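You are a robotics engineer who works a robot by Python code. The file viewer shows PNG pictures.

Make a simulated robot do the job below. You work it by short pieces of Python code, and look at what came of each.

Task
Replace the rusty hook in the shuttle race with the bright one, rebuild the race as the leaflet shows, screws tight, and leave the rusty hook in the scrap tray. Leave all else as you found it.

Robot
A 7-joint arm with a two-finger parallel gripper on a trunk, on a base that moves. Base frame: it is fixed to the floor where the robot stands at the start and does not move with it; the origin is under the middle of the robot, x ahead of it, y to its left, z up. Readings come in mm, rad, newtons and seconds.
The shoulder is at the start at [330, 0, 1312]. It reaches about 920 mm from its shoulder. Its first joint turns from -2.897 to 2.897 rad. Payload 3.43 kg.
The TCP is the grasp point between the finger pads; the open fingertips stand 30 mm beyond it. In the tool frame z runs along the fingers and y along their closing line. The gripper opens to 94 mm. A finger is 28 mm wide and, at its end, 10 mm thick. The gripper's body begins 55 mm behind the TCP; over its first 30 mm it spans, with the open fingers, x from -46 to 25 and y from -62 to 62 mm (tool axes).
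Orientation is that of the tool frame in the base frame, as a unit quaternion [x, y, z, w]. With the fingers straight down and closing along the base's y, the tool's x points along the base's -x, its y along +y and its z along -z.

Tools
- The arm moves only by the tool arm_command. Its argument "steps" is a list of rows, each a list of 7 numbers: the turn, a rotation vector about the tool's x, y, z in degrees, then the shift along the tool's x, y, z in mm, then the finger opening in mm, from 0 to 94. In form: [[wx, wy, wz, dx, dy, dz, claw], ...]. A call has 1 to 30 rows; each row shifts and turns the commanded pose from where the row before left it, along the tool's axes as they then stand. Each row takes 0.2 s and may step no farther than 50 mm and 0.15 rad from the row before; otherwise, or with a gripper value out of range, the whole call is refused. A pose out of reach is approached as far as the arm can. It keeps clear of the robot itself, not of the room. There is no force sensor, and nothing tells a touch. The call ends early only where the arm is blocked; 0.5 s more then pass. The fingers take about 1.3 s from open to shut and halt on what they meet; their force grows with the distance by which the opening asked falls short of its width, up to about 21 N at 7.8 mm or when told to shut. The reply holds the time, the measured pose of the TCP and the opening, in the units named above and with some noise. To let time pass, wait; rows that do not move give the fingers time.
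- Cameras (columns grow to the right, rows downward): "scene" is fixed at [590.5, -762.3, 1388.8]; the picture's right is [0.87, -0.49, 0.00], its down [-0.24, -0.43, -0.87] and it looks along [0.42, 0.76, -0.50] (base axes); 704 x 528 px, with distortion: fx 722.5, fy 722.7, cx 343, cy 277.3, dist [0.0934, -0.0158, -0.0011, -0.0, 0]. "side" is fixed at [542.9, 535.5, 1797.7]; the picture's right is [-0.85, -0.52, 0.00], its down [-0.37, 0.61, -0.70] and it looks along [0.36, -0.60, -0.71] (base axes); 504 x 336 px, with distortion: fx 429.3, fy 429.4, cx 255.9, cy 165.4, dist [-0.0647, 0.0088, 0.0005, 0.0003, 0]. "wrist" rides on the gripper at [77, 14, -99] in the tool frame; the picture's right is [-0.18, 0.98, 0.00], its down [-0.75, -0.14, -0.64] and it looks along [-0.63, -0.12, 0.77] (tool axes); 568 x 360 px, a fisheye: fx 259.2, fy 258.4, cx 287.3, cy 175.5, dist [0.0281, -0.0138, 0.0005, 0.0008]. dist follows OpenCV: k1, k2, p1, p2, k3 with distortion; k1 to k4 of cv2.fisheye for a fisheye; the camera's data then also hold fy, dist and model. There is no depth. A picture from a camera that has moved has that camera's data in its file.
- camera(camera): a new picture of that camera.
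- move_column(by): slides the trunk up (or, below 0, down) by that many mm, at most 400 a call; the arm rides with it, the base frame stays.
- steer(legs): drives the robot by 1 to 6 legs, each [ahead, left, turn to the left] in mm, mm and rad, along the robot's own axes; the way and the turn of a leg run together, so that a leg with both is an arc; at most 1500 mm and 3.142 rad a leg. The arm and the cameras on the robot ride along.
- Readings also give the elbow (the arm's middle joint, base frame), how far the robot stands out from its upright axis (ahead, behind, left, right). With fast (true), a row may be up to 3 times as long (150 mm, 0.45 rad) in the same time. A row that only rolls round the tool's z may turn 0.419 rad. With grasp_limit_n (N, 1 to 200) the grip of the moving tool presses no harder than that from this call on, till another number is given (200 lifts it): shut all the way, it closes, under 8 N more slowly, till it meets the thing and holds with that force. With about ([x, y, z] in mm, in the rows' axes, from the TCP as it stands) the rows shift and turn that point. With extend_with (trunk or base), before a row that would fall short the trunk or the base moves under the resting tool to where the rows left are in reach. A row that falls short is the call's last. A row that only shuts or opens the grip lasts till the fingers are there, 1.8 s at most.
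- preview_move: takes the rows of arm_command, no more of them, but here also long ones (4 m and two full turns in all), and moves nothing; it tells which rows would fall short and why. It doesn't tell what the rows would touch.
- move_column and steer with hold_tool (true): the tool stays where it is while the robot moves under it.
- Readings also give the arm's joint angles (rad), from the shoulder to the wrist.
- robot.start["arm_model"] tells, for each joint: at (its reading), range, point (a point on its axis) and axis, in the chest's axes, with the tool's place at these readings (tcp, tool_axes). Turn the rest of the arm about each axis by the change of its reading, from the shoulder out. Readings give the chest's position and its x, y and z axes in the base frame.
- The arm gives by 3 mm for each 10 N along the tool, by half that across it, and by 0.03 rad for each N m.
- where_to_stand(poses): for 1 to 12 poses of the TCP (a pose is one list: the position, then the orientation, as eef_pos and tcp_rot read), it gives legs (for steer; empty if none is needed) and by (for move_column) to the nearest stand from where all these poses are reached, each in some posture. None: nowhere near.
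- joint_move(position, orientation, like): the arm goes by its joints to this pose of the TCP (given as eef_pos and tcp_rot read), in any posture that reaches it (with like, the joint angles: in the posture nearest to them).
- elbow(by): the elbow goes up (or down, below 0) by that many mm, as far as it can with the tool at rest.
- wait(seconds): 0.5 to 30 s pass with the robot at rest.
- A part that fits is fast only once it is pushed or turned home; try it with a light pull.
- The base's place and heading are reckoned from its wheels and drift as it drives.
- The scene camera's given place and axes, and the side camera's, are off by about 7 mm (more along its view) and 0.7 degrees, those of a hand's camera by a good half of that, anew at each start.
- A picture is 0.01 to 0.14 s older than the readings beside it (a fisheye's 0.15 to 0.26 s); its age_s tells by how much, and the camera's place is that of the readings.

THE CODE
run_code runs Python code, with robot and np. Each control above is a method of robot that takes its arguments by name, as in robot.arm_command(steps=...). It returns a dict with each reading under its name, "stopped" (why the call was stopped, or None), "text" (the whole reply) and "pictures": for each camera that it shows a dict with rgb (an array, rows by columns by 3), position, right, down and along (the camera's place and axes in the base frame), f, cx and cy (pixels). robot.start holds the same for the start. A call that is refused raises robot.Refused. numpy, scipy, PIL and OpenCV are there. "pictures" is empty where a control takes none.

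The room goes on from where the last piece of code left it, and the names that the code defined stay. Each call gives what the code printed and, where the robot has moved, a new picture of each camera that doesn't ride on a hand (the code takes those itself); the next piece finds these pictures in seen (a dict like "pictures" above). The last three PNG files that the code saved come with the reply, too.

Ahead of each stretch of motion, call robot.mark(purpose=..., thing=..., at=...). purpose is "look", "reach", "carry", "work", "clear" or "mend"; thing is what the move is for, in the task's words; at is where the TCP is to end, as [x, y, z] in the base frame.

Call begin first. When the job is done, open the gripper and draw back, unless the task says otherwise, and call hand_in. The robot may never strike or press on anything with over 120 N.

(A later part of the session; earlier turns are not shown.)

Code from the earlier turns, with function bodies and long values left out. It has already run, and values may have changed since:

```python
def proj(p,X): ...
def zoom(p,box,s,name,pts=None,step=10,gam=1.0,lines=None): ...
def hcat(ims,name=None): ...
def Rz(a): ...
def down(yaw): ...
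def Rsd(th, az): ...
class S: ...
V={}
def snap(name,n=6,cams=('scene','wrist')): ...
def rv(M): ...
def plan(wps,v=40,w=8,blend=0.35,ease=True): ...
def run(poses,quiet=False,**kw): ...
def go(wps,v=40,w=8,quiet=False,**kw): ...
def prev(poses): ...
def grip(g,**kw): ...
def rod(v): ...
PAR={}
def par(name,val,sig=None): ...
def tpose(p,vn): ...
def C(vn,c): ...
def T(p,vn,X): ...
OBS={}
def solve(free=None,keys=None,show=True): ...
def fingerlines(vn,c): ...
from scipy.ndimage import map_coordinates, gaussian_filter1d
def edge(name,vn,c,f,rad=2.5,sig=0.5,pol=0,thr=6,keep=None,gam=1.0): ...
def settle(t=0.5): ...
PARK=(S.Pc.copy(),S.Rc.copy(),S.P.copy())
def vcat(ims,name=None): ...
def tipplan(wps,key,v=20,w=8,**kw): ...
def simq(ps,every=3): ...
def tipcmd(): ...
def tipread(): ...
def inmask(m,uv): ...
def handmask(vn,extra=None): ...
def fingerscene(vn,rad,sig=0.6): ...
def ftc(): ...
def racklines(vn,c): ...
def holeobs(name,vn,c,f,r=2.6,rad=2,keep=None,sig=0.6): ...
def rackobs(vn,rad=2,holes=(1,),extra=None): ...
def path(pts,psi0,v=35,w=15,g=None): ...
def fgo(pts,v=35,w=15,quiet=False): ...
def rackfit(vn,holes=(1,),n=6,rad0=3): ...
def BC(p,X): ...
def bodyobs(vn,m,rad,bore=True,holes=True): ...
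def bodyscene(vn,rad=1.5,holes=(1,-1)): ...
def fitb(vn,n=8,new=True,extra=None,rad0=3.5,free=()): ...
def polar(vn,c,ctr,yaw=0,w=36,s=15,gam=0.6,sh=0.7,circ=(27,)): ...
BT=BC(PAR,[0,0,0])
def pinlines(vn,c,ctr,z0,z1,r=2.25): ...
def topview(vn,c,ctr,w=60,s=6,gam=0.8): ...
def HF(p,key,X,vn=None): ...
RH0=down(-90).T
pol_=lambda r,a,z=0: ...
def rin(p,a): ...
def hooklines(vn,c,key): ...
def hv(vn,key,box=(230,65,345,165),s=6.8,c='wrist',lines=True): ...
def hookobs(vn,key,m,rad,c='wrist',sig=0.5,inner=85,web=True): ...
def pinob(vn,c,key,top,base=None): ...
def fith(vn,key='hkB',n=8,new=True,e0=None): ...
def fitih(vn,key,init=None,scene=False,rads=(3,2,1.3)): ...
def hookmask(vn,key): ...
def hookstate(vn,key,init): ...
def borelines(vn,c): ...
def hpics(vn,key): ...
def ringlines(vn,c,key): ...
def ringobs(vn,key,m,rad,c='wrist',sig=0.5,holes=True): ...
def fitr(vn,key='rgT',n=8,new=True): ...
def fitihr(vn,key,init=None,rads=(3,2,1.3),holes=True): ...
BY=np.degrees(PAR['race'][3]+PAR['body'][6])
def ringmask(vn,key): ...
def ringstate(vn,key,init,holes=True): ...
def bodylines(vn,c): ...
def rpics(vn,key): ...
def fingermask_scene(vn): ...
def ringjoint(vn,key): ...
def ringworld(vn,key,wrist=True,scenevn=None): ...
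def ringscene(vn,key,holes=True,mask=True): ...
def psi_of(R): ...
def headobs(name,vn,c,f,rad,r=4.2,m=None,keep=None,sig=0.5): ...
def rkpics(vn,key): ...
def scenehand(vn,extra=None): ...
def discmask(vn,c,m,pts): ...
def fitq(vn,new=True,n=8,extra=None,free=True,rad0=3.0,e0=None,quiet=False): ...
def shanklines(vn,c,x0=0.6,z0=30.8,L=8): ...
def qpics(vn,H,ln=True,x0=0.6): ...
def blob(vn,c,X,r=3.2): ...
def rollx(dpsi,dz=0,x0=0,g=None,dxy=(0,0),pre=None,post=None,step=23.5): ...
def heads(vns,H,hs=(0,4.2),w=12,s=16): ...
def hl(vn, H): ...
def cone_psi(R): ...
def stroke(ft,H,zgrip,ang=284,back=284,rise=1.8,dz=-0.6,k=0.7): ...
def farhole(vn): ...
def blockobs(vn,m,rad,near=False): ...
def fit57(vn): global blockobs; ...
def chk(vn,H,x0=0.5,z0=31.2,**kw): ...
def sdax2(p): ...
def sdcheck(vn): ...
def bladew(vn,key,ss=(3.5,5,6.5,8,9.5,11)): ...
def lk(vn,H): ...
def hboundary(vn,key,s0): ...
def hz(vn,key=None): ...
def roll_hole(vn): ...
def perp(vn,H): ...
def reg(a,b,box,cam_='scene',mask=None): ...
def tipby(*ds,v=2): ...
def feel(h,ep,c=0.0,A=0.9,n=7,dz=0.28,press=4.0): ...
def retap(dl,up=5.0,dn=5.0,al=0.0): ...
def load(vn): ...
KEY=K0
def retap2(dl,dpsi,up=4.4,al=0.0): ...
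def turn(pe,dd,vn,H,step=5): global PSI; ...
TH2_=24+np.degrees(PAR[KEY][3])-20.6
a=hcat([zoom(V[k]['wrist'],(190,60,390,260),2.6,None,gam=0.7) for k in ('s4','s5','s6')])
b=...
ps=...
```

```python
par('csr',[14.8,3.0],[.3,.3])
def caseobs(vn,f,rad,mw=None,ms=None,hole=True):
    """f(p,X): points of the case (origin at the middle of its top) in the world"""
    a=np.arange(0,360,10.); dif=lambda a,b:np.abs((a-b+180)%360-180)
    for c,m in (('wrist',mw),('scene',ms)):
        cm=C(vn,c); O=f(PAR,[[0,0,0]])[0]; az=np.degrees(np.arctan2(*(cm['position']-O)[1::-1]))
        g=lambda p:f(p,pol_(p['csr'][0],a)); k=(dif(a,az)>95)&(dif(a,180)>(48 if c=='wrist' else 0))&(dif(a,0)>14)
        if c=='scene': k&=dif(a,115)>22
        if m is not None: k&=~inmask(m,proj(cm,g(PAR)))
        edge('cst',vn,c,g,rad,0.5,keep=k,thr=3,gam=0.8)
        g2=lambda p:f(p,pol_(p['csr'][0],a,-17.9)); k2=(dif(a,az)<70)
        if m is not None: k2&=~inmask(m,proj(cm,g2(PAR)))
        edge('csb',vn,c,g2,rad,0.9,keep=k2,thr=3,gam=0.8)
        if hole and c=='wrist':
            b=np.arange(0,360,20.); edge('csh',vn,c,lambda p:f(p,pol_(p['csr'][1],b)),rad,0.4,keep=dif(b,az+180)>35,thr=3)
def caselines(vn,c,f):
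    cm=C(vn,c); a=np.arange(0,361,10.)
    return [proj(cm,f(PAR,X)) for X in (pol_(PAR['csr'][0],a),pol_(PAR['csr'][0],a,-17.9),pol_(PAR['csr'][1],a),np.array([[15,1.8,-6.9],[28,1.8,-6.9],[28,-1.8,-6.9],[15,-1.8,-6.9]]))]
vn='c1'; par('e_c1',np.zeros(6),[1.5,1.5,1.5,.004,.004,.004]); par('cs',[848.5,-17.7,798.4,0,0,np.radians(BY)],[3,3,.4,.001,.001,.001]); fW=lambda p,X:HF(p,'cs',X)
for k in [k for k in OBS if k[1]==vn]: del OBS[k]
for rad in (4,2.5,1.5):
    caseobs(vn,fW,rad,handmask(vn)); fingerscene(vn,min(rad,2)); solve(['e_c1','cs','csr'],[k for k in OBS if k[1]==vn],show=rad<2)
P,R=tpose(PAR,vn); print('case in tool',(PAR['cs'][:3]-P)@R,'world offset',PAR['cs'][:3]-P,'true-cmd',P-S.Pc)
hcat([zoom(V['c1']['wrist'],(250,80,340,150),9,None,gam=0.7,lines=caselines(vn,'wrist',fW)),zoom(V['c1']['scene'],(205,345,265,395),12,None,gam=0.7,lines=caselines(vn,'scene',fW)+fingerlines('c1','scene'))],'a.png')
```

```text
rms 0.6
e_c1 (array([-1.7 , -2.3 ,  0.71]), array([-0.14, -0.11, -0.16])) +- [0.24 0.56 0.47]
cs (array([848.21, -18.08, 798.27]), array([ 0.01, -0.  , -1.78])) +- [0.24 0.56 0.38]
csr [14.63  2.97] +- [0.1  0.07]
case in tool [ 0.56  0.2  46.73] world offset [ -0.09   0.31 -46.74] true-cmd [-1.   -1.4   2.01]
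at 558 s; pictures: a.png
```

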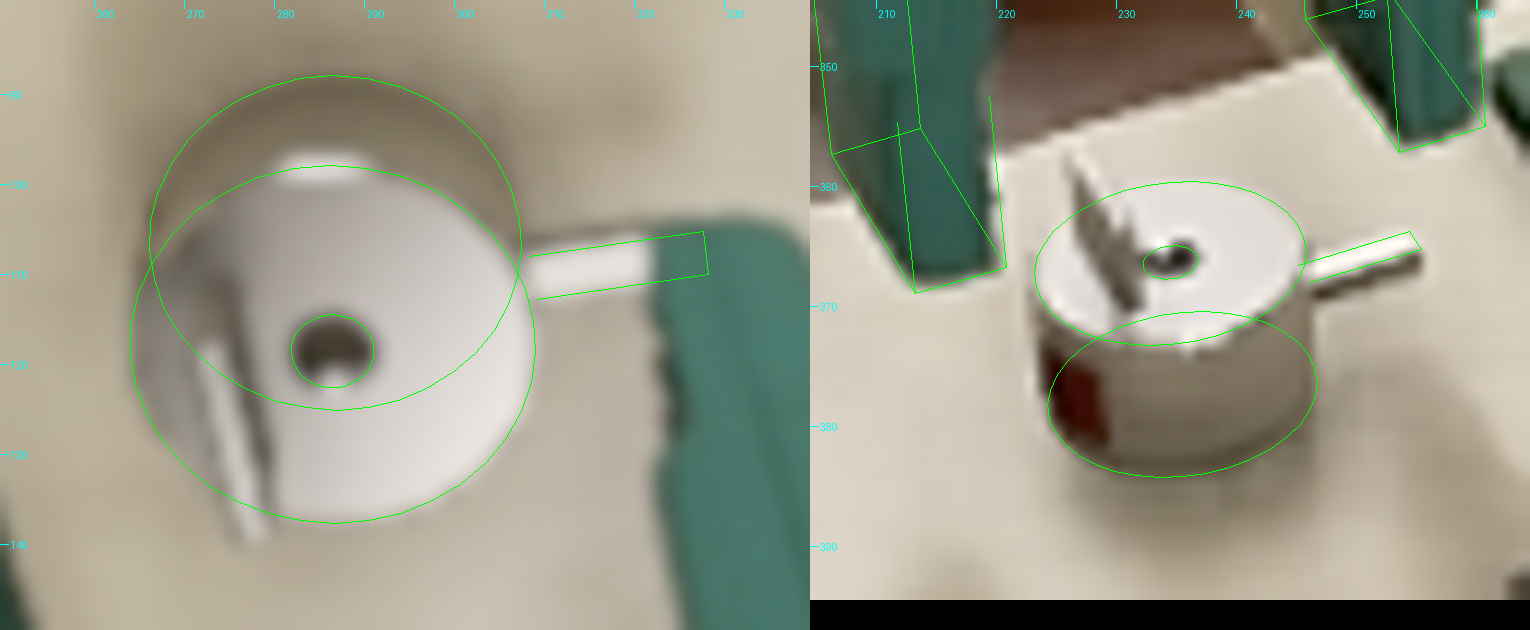

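```python
go([(S.Pc+[0,0.3,-21.8],None,38)],v=7); settle()
vn='c2'; snap(vn,8); par('e_'+vn,PAR['e_c1']*0,[1.5,1.5,1.5,.004,.004,.004]); PAR['e_'+vn][:3]=S.Pc+[-1,-1.4,2]-S.P
for rad in (3,2,1.5):
    caseobs(vn,fW,rad,handmask(vn),fingermask_scene(vn)); fingerscene(vn,min(rad,2)); solve(['e_'+vn],[k for k in OBS if k[1]==vn],show=rad<2)
P,R=tpose(PAR,vn); print('case in tool',(PAR['cs'][:3]-P)@R,'world offset',PAR['cs'][:3]-P,'true-cmd',P-S.Pc)
hcat([zoom(V[vn]['wrist'],(240,90,340,170),8,None,gam=0.7,lines=caselines(vn,'wrist',fW)),zoom(V[vn]['scene'],(205,345,265,395),12,None,gam=0.7,lines=caselines(vn,'scene',fW)+fingerlines(vn,'scene'))],'a.png')
```

```text
t 559.8 stopped None P [848.6 -14.2 820.5] dP [-0.7  2.5 -0.7] dR [-0.08  0.24  0.18] g 38.3 q [-1.24  1.26  2.33  1.66 -1.09 -0.9   0.88] elb [685.8, 170.4, 1243.7] chest [544.9, -145.0, 1384.0]
t 560.3 stopped None P [848.5 -14.2 820.4] dP [-0.8  2.5 -0.8] dR [-0.08  0.24  0.34] g 38.2 q [-1.24  1.26  2.33  1.66 -1.09 -0.9   0.88] elb [685.8, 170.4, 1243.7] chest [544.9, -145.0, 1383.9]
rms 0.63
e_c2 (array([-0.49, -3.05,  1.81]), array([-0.15, -0.05, -0.14])) +- [0.12 0.18 0.23]
case in tool [-0.73  0.3  23.95] world offset [  0.2   -0.83 -23.94] true-cmd [-1.29 -0.55  1.01]
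at 560 s; pictures: scene, side, a.png
```

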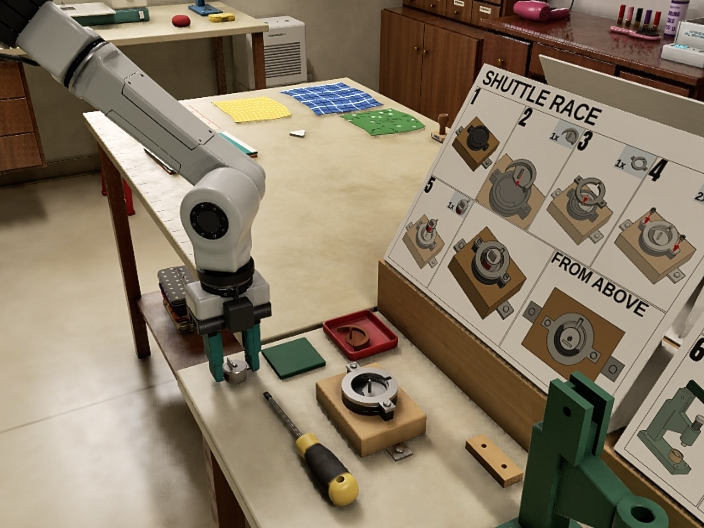

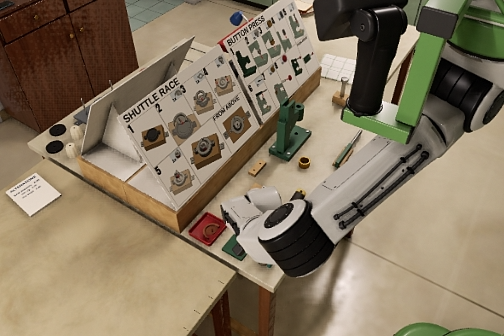

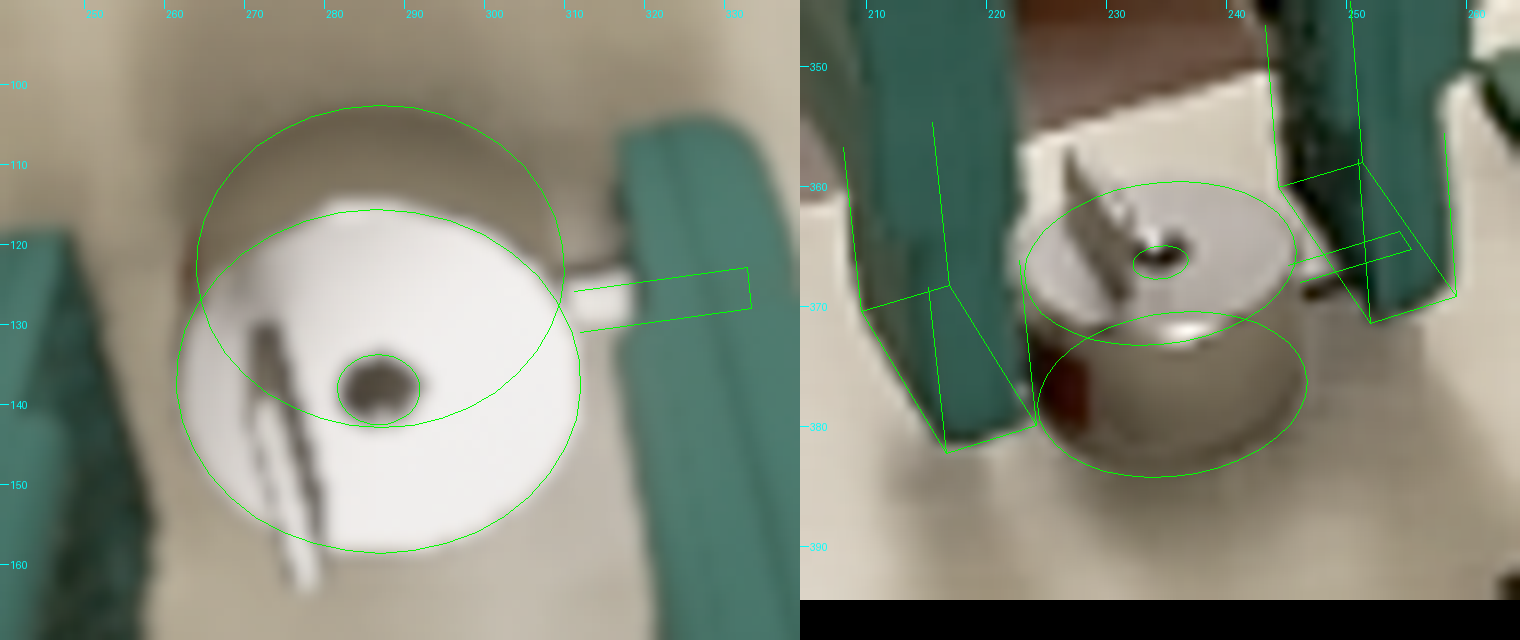

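```python
run([(S.Pc+[0.1,-0.5,0.6],S.Rc,35)],quiet=True); grip(0); settle()
vn='c3'; snap(vn,8); par('e_'+vn,np.zeros(6),[1.5,1.5,1.5,.004,.004,.004]); PAR['e_'+vn][:3]=S.Pc+[-1.2,-0.8,1.2]-S.P
par('cs3',PAR['cs'],[1,1,.2,.01,.01,.001]); f3=lambda p,X:HF(p,'cs3',X)
for rad in (3,2,1.5):
    caseobs(vn,f3,rad,handmask(vn),fingermask_scene(vn)); fingerscene(vn,min(rad,2)); solve(['e_'+vn,'cs3'],[k for k in OBS if k[1]==vn],show=rad<2)
P,R=tpose(PAR,vn); print('case in tool',(PAR['cs3'][:3]-P)@R,'true-cmd',P-S.Pc)
hcat([zoom(V[vn]['wrist'],(240,90,340,170),8,None,gam=0.7,lines=caselines(vn,'wrist',f3)),zoom(V[vn]['scene'],(205,345,265,395),12,None,gam=0.7,lines=caselines(vn,'scene',f3)+fingerlines(vn,'scene'))],'a.png')
```

```text
t 562.0 stopped None P [848.  -16.4 821.3] dP [-1.4  0.8 -0.5] dR [-0.08  0.24  0.34] g 28.1 q [-1.24  1.26  2.33  1.66 -1.09 -0.9   0.87] elb [683.0, 172.4, 1243.9] chest [544.9, -145.0, 1383.9]
t 562.5 stopped None P [848.  -16.4 821.3] dP [-1.4  0.8 -0.5] dR [-0.08  0.24  0.34] g 28.1 q [-1.24  1.26  2.33  1.66 -1.09 -0.9   0.87] elb [683.0, 172.4, 1243.9] chest [544.9, -145.0, 1383.9]
rms 0.56
e_c3 (array([ 0.14, -1.23,  1.23]), array([-0.1 , -0.05, -0.1 ])) +- [0.19 0.37 0.35]
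cs3 (array([848.  , -17.96, 798.24]), array([ 0.65,  0.05, -1.78])) +- [0.19 0.4  0.19]
case in tool [-0.25 -0.05 24.29] true-cmd [-1.26 -0.43  0.73]
at 563 s; pictures: scene, side, a.png
```

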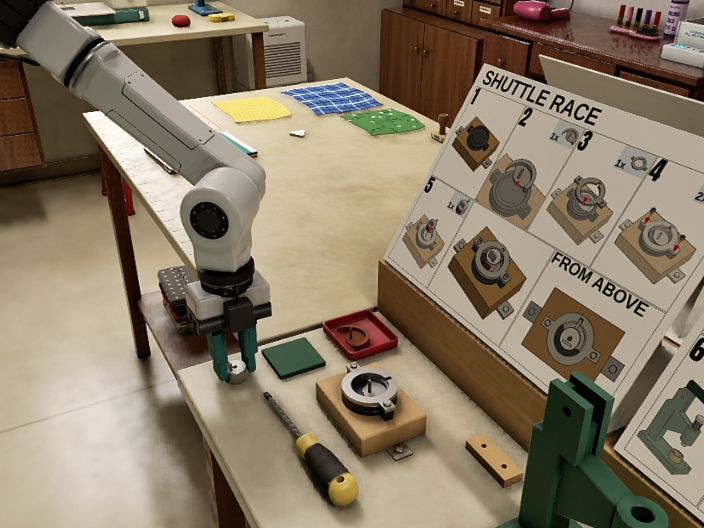

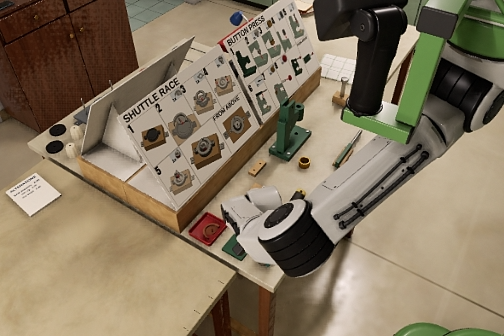

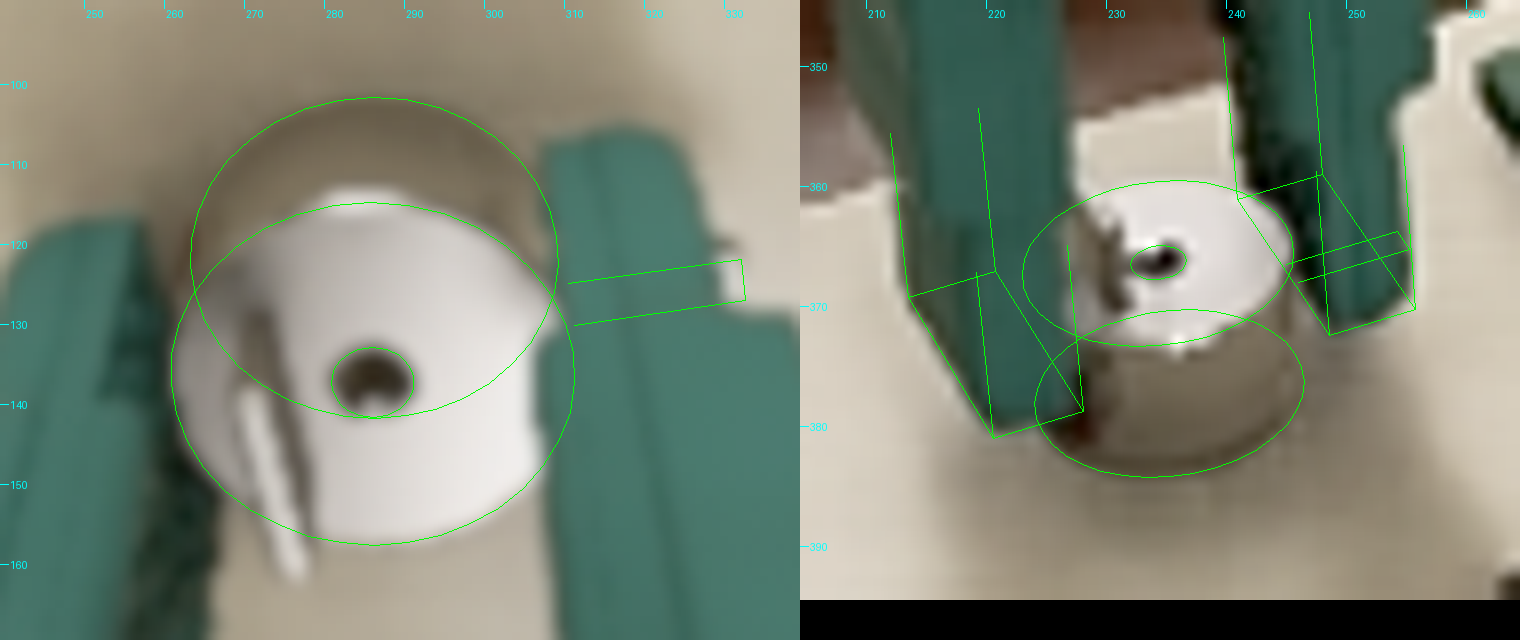

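```python
PIN=BT+[-0.6,0.14,0]; PIN[2]=835.2
robot.mark(purpose="carry",thing="bobbin case",at=[961.7,-169.1,859.5])
go([(S.Pc+[1,-2,30],None,0,15),([895,-80,912],None,0),([PIN[0]-0.3,PIN[1]+0.6,915],down(-91.8),0,25)],v=35); settle()
S.off=np.array([0.3,-0.6,0.5]); SCREWS=[1,2]
EX=np.r_[pol_(15.5,np.arange(0,360,30.),24),pol_(15.5,np.arange(0,360,30.),43),[[0,29,31],[0,29,35]]]
PAR['rgW'][:]=[962.6,-168.94,828.28,0,0,-0.035]
fitq('c4',extra=EX); print(PAR['rgW'])
hcat([zoom(V['c4']['wrist'],(225,50,345,170),7,None,gam=0.7,pts=proj(C('c4','wrist'),[PIN,PIN-[0,0,17]])),zoom(V['c4']['scene'],(335,320,405,425),8,None,gam=0.7,pts=proj(C('c4','scene'),[PIN,PIN-[0,0,17]]))],'a.png')
```

```text
t 565.1 stopped None P [ 960.1 -167.7  913.2] dP [-1.32  0.8  -1.8 ] dR [-0.08  0.24  0.34] g 28.1 q [-0.83  1.28  2.02  1.62 -1.23 -1.16  0.66] elb [808.5, 86.3, 1261.7] chest [545.0, -145.0, 1383.7]
t 565.6 stopped None P [ 960.  -167.7  913.2] dP [-1.42  0.8  -1.8 ] dR [-0.08  0.24  0.34] g 28.1 q [-0.83  1.28  2.02  1.62 -1.23 -1.16  0.66] elb [808.5, 86.3, 1261.7] chest [545.0, -145.0, 1383.7]
c4 ft rel thread 2 [ -4.85 -38.77  55.31] +- [0.23 0.3  0.26] | true-cmd [-2.7   0.91 -1.42] [ 0.03 -0.15 -0.03] true-read [-1.36  0.09  0.38]
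   ring holes rel threads [0.45 0.45] [0.48 0.45]
[ 962.78 -168.79  828.28   -0.      0.     -0.03]
at 566 s; pictures: scene, side, a.png
```

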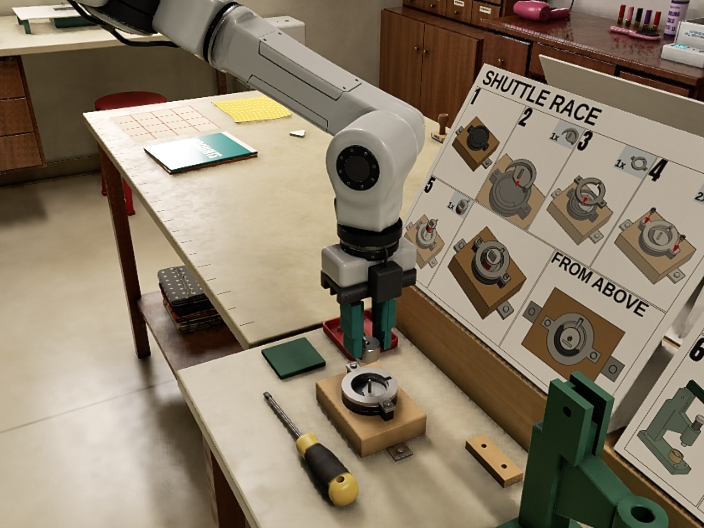

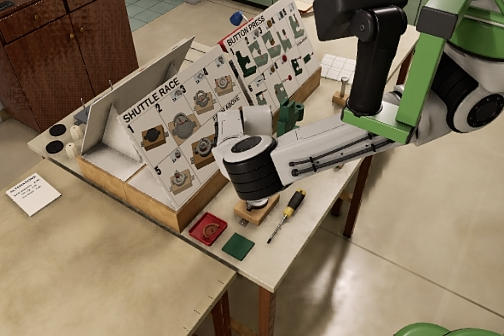

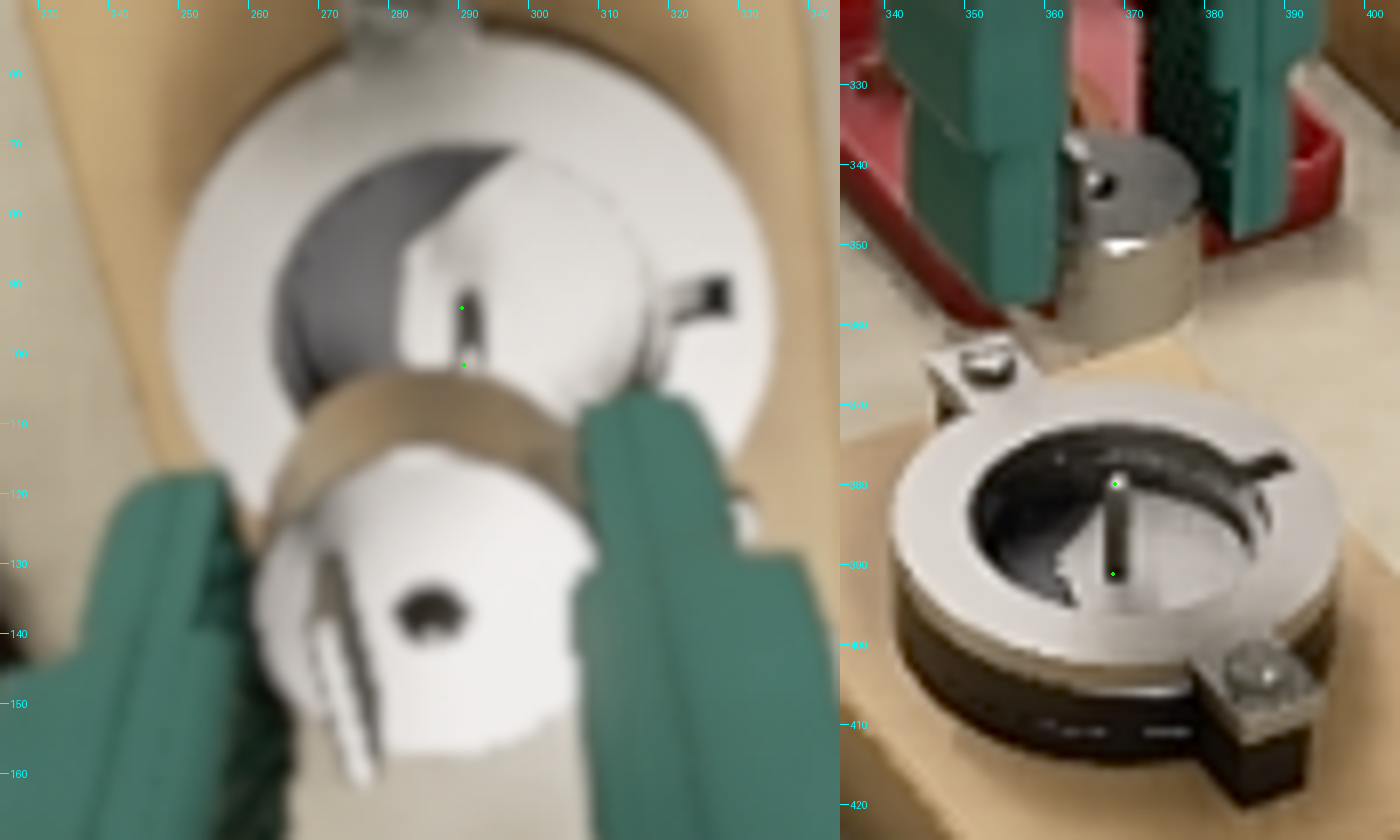

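```python
print('RH0',RH0)
def mid(vn,c,ctr,zs,w=3.5):
    cm=C(vn,c); img=V[vn][c]['rgb'].astype(float).mean(2); out=[]
    for z in zs:
        X=np.r_[ctr[:2],z]; u,v=proj(cm,X)[0]; us=np.arange(u-w,u+w,0.05); pr=map_coordinates(img,[np.full_like(us,v),us],order=1)
        g=gaussian_filter1d(pr,8,order=1); i0=np.argmin(pr); out.append(((us[np.argmin(g[:i0+1])]+us[i0+np.argmax(g[i0:])])/2-u,us[i0+np.argmax(g[i0:])]-us[np.argmin(g[:i0+1])]))
    sc=np.linalg.norm(proj(cm,X+cm['right'])[0]-proj(cm,X)[0]); return np.array(out).T/sc
for vn,c,zs in (('c4','wrist',(817,820,823,826)),('c4','scene',(819,822,825,828)),('d1','scene',(819,822,825,828))): print(vn,c,mid(vn,c,PIN,zs))
# case in the hand
P,R=tpose(PAR,'c3'); R0=R.T@Rz(BY)
def fH(vn): return lambda p,X:T(p,vn,np.array(X,float)@(rod(p['ihC'][3:])@R0).T+p['ihC'][:3])
par('ihC',[-0.25,-0.05,24.29,0,0,0],[.4,.3,.3,.01,.01,.001]); vn='c4'
for rad in (2,1.4):
    caseobs(vn,fH(vn),rad,handmask(vn),fingermask_scene(vn)); solve(['e_c4','ihC'],[k for k in OBS if k[1]==vn],show=rad<2)
print('bottom',fH(vn)(PAR,[[0,0,-17.9]])[0],'top',fH(vn)(PAR,[[0,0,0]])[0],'pin',PIN)
hcat([zoom(V[vn]['wrist'],(245,70,345,170),8,None,gam=0.9,lines=caselines(vn,'wrist',fH(vn))+[proj(C(vn,'wrist'),HF(PAR,'rgW',[[22.3,2.5,0],[29,2.5,0],[29,-2.5,0],[22.3,-2.5,0]]))]),zoom(V[vn]['scene'],(345,325,400,395),11,None,gam=0.7,lines=caselines(vn,'scene',fH(vn)))],'a.png')
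```

```text
RH0 [[-0.  1.  0.]
 [ 1.  0.  0.]
 [ 0.  0. -1.]]
c4 wrist [[0.65 0.67 0.65 0.63]
 [2.79 2.91 3.03 3.07]]
c4 scene [[0.45 0.39 0.33 0.42]
 [3.65 3.65 3.65 3.83]]
d1 scene [[0.48 0.51 0.48 0.42]
 [3.71 3.89 3.83 3.83]]
rms 0.58
e_c4 (array([-1.35,  0.12,  0.45]), array([ 0.11, -0.39, -0.37])) +- [0.2  0.27 0.23]
ihC (array([-0.29, -0.06, 24.25]), array([ 0.08,  0.61, -0.  ])) +- [0.14 0.08 0.2 ]
bottom [ 958.73 -167.6   871.5 ] top [ 958.64 -167.85  889.4 ] pin [ 961.72 -169.1   835.2 ]
at 566 s; pictures: a.png
```

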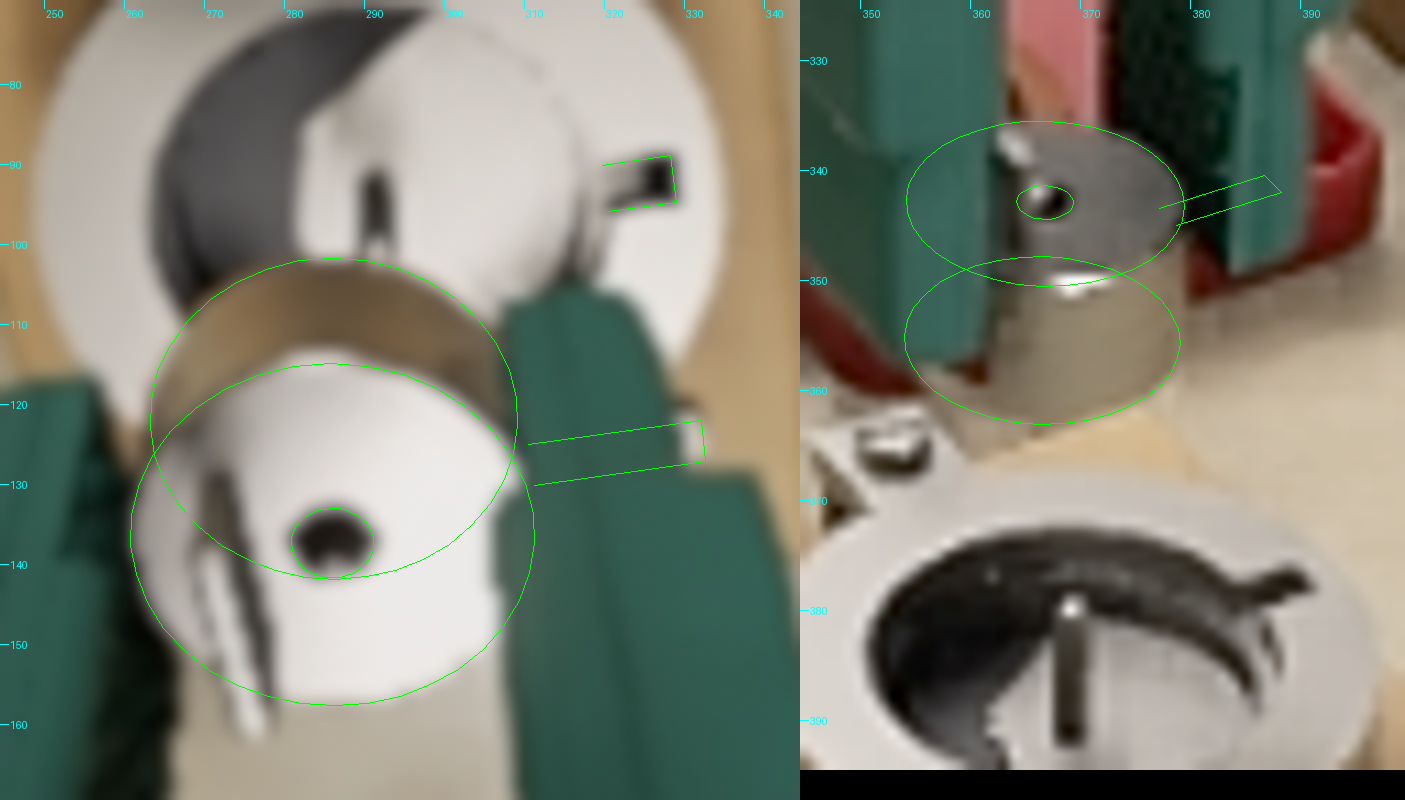

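```python
PIN=np.array([962.37,-168.85,835.3])
def cfit(vn,name='a.png'):
    fitq(vn,extra=EX,free=False)
    par('ihC',PAR['ihC'].copy(),[.15,.1,.15,.005,.005,.001])
    for rad in (2,1.4):
        caseobs(vn,fH(vn),rad,handmask(vn),fingermask_scene(vn)); solve(['e_'+vn,'ihC'],[k for k in OBS if k[1]==vn],show=False)
    b,t,h=fH(vn)(PAR,[[0,0,-17.9],[0,0,0],[27,0,-6.9]]); nt=HF(PAR,'rgW',[[27,0,0]])[0]
    print('ihC',PAR['ihC'][:3],np.degrees(PAR['ihC'][3:]),'| bottom rel pin top',b-PIN,'top',t-PIN,'horn rel notch',h-nt)
    hcat([zoom(V[vn]['wrist'],(225,60,355,180),6,None,gam=0.9,lines=caselines(vn,'wrist',fH(vn))),zoom(V[vn]['scene'],(340,345,400,405),12,None,gam=0.7,lines=caselines(vn,'scene',fH(vn)))],name); return b,t
b=fH('c4')(PAR,[[0,0,-17.9]])[0]; d=PIN+[0,-0.3,3.5]-b
go([(S.Pc+d*[1,1,0.6],None,0,9),(S.Pc+d,None,0,6)],v=9); settle()
b,t=cfit('c5')
```

```text
t 567.1 stopped None P [ 963.1 -168.5  880.9] dP [-1.95  1.55 -1.4 ] dR [-0.08  0.24  0.18] g 28.1 q [-0.81  1.22  2.03  1.54 -1.2  -1.13  0.7 ] elb [807.7, 80.8, 1237.5] chest [545.0, -145.0, 1383.7]
t 567.6 stopped None P [ 963.1 -168.4  881.2] dP [-1.95  1.65 -1.1 ] dR [-0.08  0.24  0.34] g 28.1 q [-0.81  1.22  2.03  1.54 -1.2  -1.13  0.69] elb [807.7, 80.8, 1237.5] chest [545.0, -145.0, 1383.7]
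c5 ft rel thread 2 [ -0.62 -39.93  23.08] +- [0.16 0.17 0.2 ] | true-cmd [-2.1   1.3  -0.96] [-0.05  0.01  0.1 ] true-read [-0.14 -0.33  0.14]
   ring holes rel threads [0.45 0.45] [0.49 0.45]
ihC [-0.33 -0.06 24.24] [ 0.07  0.61 -0.  ] | bottom rel pin top [ 0.55 -0.    3.91] top [ 0.51 -0.23 21.81] horn rel notch [ 0.11 -0.26 21.98]
at 568 s; pictures: scene, side, a.png
```

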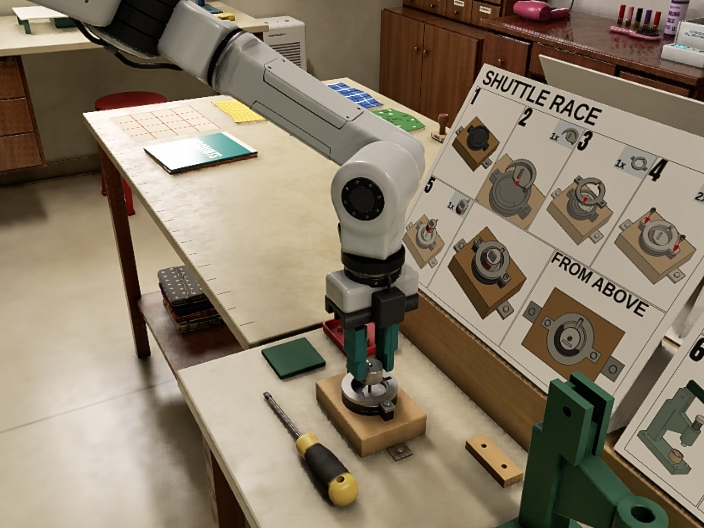

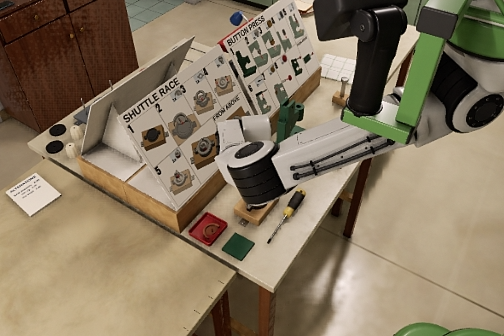

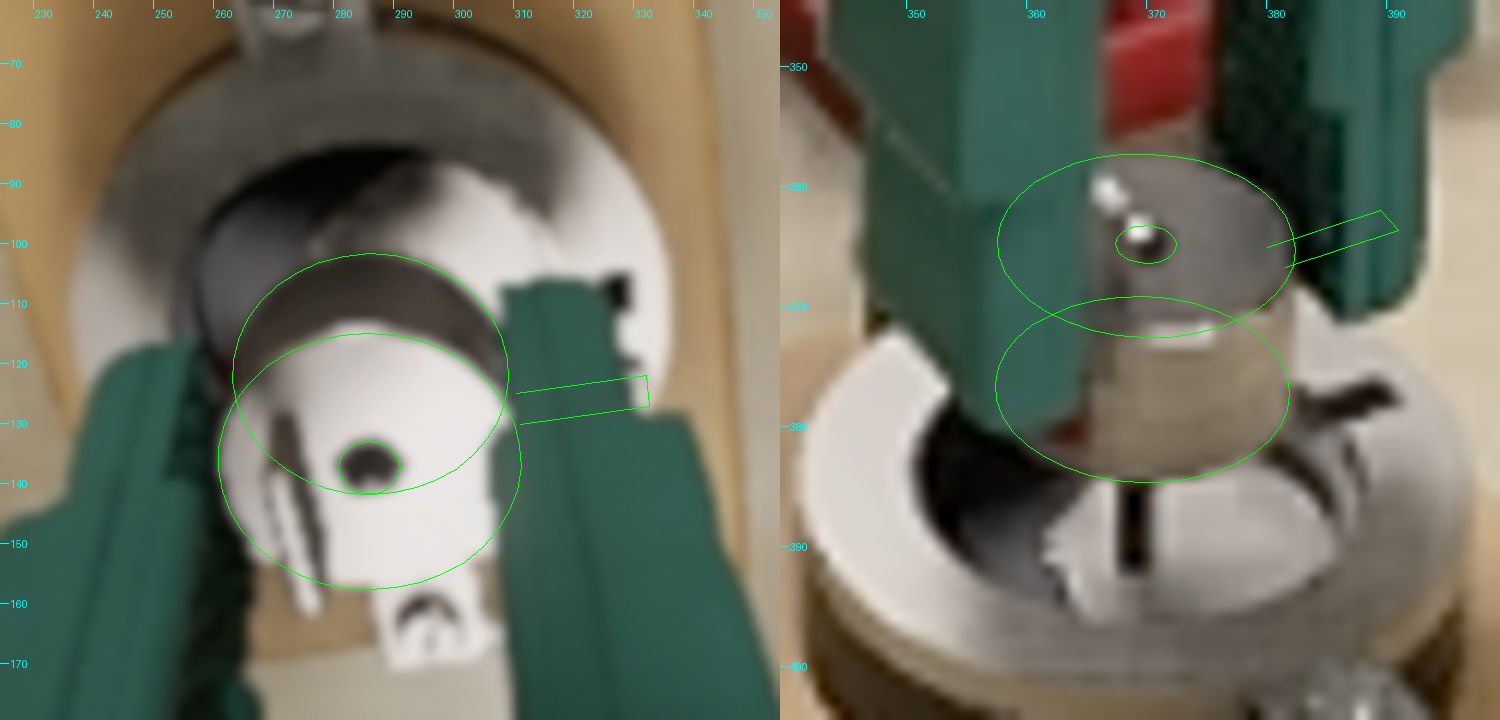

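```python
go([(S.Pc+[-0.65,-0.1,-2.0],None,0,2),(S.Pc+[-0.65,-0.1,-7],None,0,2.5),(S.Pc+[-0.65,-0.1,-12],None,0,3)],v=3); settle()
b,t=cfit('c6')
```

```text
t 569.4 stopped None P [ 964.2 -168.3  870.2] dP [-0.2   1.85 -0.1 ] dR [-0.08  0.24  0.34] g 28.1 q [-0.8   1.22  2.05  1.51 -1.21 -1.1   0.7 ] elb [809.6, 75.5, 1237.4] chest [546.1, -144.2, 1381.7]
t 569.9 stopped None P [ 964.2 -168.3  870.2] dP [-0.2   1.85 -0.1 ] dR [-0.08  0.24  0.34] g 28.1 q [-0.8   1.22  2.05  1.51 -1.21 -1.1   0.7 ] elb [809.6, 75.5, 1237.4] chest [546.1, -144.2, 1381.7]
c6 ft rel thread 2 [ -0.92 -39.35  11.85] +- [0.15 0.15 0.2 ] | true-cmd [-1.75  1.98 -0.18] [-0.09 -0.11  0.1 ] true-read [-1.61  0.17 -0.09]
   ring holes rel threads [0.45 0.45] [0.49 0.45]
ihC [-0.39 -0.08 24.33] [ 0.13  0.54 -0.  ] | bottom rel pin top [ 0.22  0.41 -7.58] top [ 0.16  0.22 10.32] horn rel notch [-0.23  0.19 10.52]
at 570 s; pictures: scene, side, a.png
```

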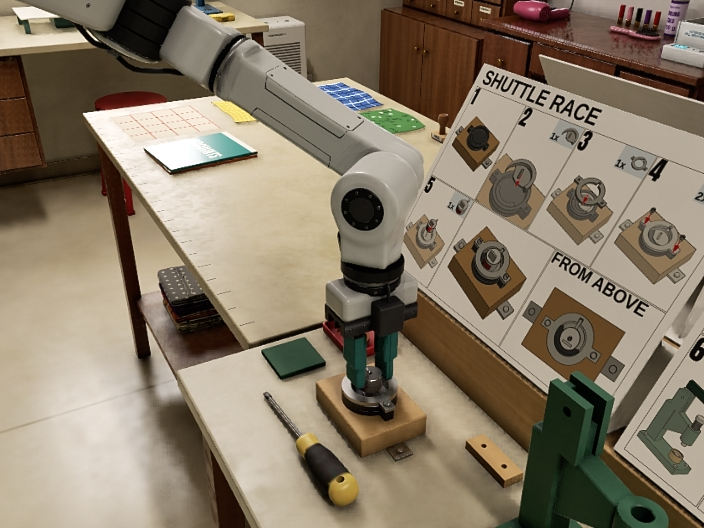

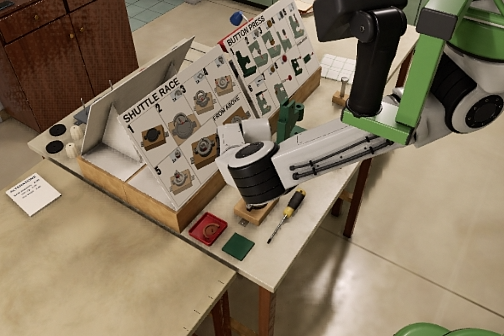

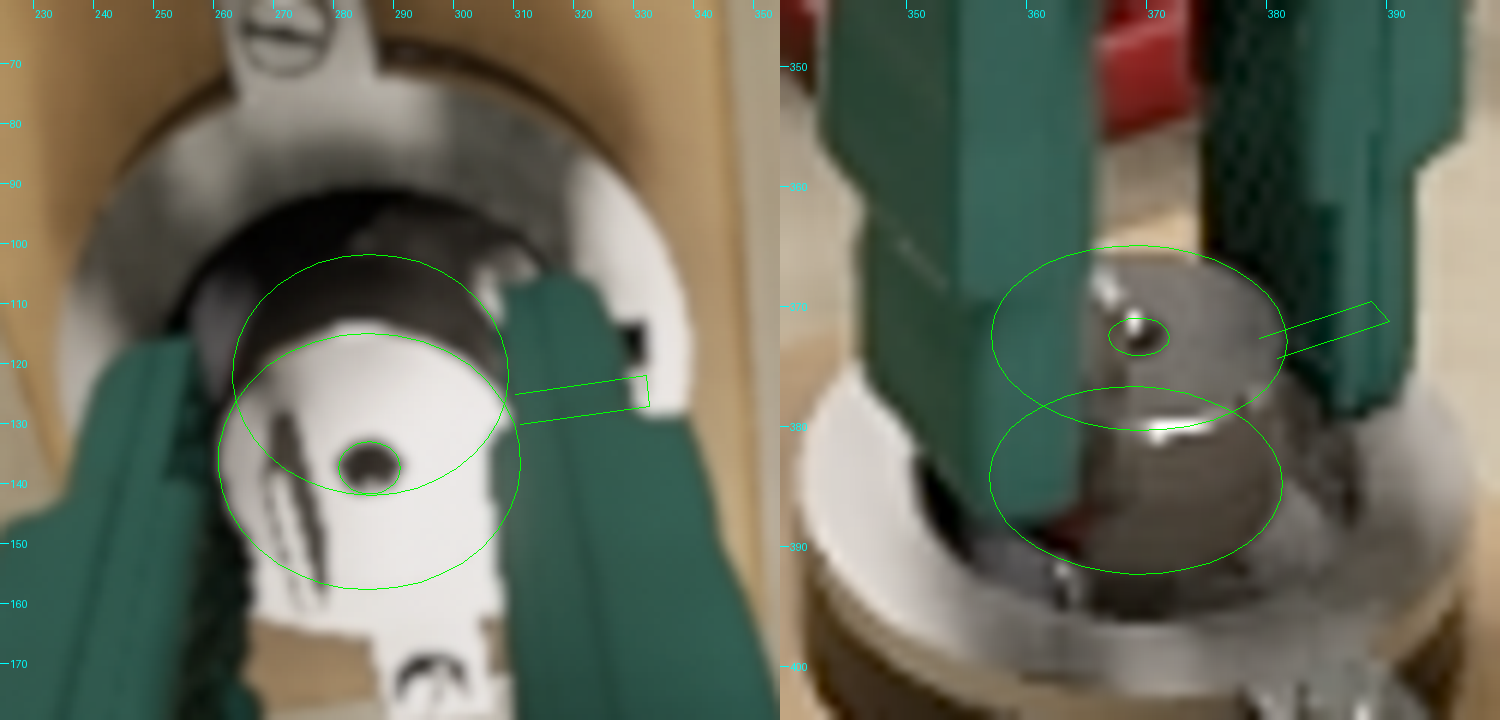

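```python
robot.mark(purpose="work",thing="bobbin case",at=[962.4,-168.9,859.5])
go([(S.Pc+[-0.1,-0.45,-5],None,0,2.5),(S.Pc+[-0.1,-0.45,-12.3],None,0,1.8)],v=2); settle()
b,t=cfit('c7')
```

```text
t 571.8 stopped None P [ 963.4 -168.9  859.3] dP [-0.9  1.7  1.3] dR [-0.08  0.24  0.34] g 28.1 q [-0.79  1.2   2.06  1.49 -1.2  -1.09  0.71] elb [806.9, 73.1, 1226.5] chest [545.8, -144.2, 1381.9]
t 572.3 stopped None P [ 963.5 -168.9  859.3] dP [-0.8  1.7  1.3] dR [-0.08  0.24  0.34] g 28.1 q [-0.79  1.2   2.06  1.49 -1.2  -1.09  0.71] elb [806.9, 73.1, 1226.5] chest [545.8, -144.2, 1381.8]
c7 ft rel thread 2 [ -0.58 -39.33   2.21] +- [0.15 0.16 0.19] | true-cmd [-1.31  2.45  2.47] [-0.08 -0.19  0.13] true-read [-0.6   0.78  1.17]
   ring holes rel threads [0.46 0.45] [0.5  0.45]
ihC [-0.36 -0.09 24.43] [ 0.13  0.48 -0.  ] | bottom rel pin top [  0.56   0.45 -17.31] top [0.48 0.27 0.59] horn rel notch [0.09 0.24 0.82]
at 572 s; pictures: scene, side, a.png
```

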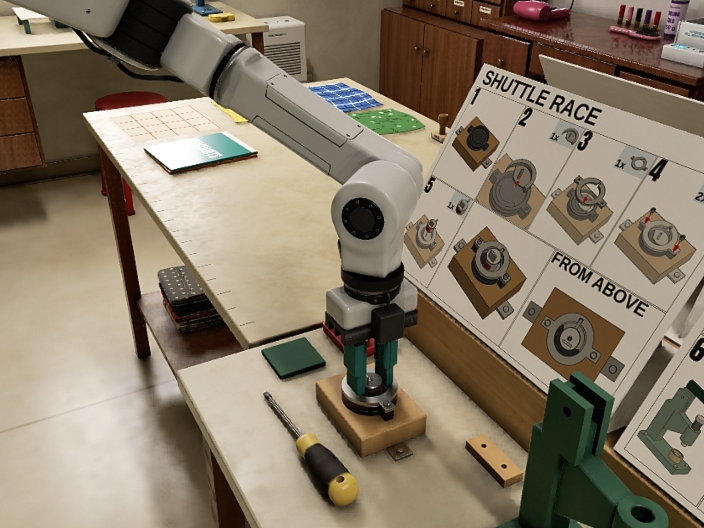

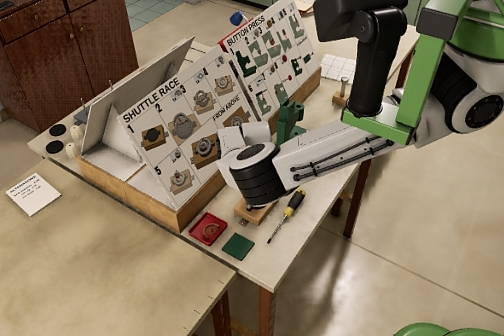

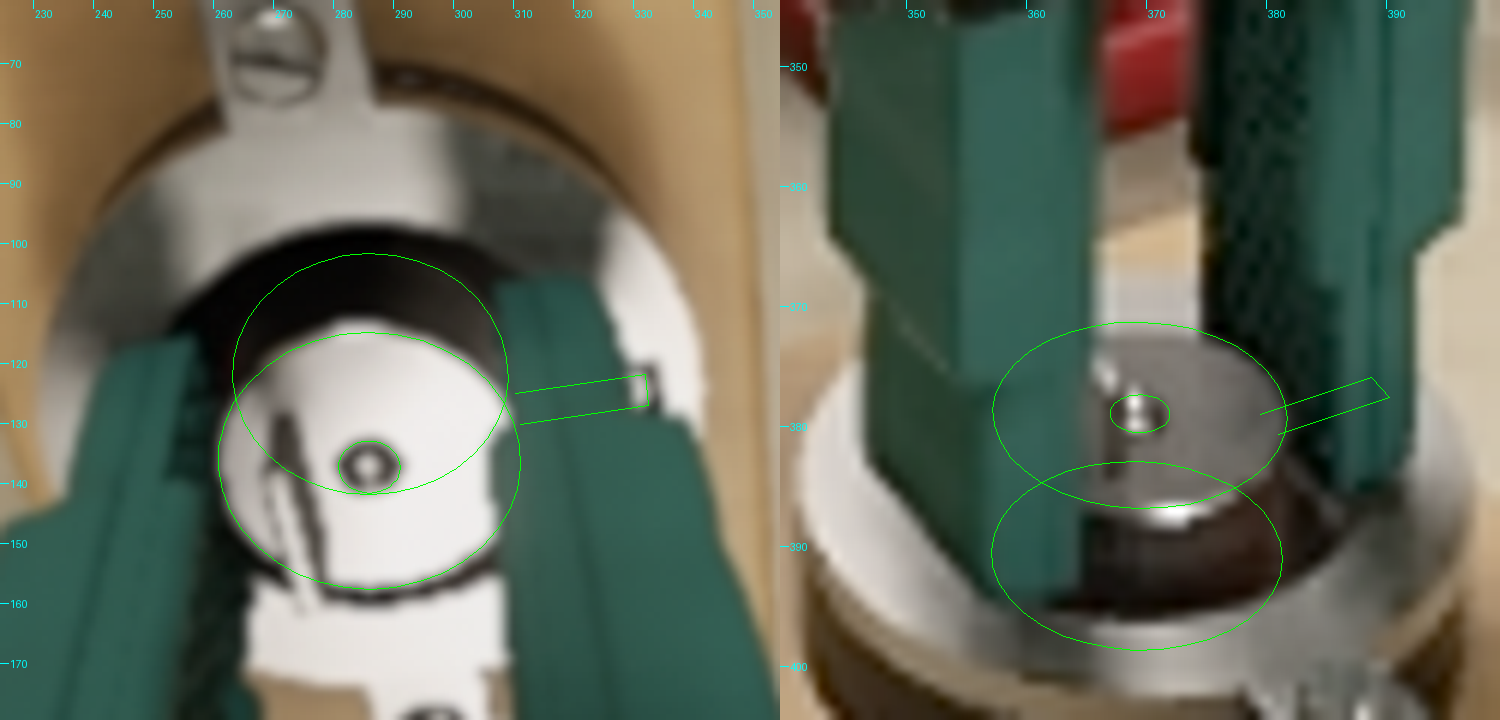

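```python
z0=S.Pc.copy()
run([(z0+[-0.1,-0.2,-dz],S.Rc,0) for dz in (1.2,2.4,3.6,4.2,4.2)]); settle()
b,t=cfit('c8'); print(reg('s4','c8',(369,384,380,390)),reg('s4','c7',(369,384,380,390)),reg('c7','c8',(366,370,375,390)))
```

```text
t 573.4 stopped None P [ 963.5 -168.9  859.3] dP [-0.7  1.9  5.5] dR [-0.08  0.24  0.34] g 28.1 q [-0.79  1.19  2.06  1.49 -1.2  -1.09  0.71] elb [806.9, 73.1, 1226.5] chest [544.3, -143.8, 1381.0]
t 573.9 stopped None P [ 963.5 -168.9  859.3] dP [-0.7  1.9  5.5] dR [-0.08  0.24  0.34] g 28.1 q [-0.79  1.19  2.06  1.49 -1.2  -1.09  0.71] elb [806.9, 73.1, 1226.5] chest [544.3, -143.9, 1380.9]
c8 ft rel thread 2 [ -0.59 -39.39   2.12] +- [0.15 0.16 0.19] | true-cmd [-1.22  2.59  6.59] [-0.06 -0.19  0.14] true-read [-0.62  0.72  1.09]
   ring holes rel threads [0.46 0.45] [0.51 0.45]
ihC [-0.41 -0.1  24.48] [ 0.17  0.37 -0.  ] | bottom rel pin top [  0.53   0.31 -17.44] top [0.46 0.16 0.46] horn rel notch [0.06 0.13 0.67]
[-0.35  0.  ] [-0.34 -0.  ] [-0.01  0.01]
at 574 s; pictures: scene, side, a.png
```

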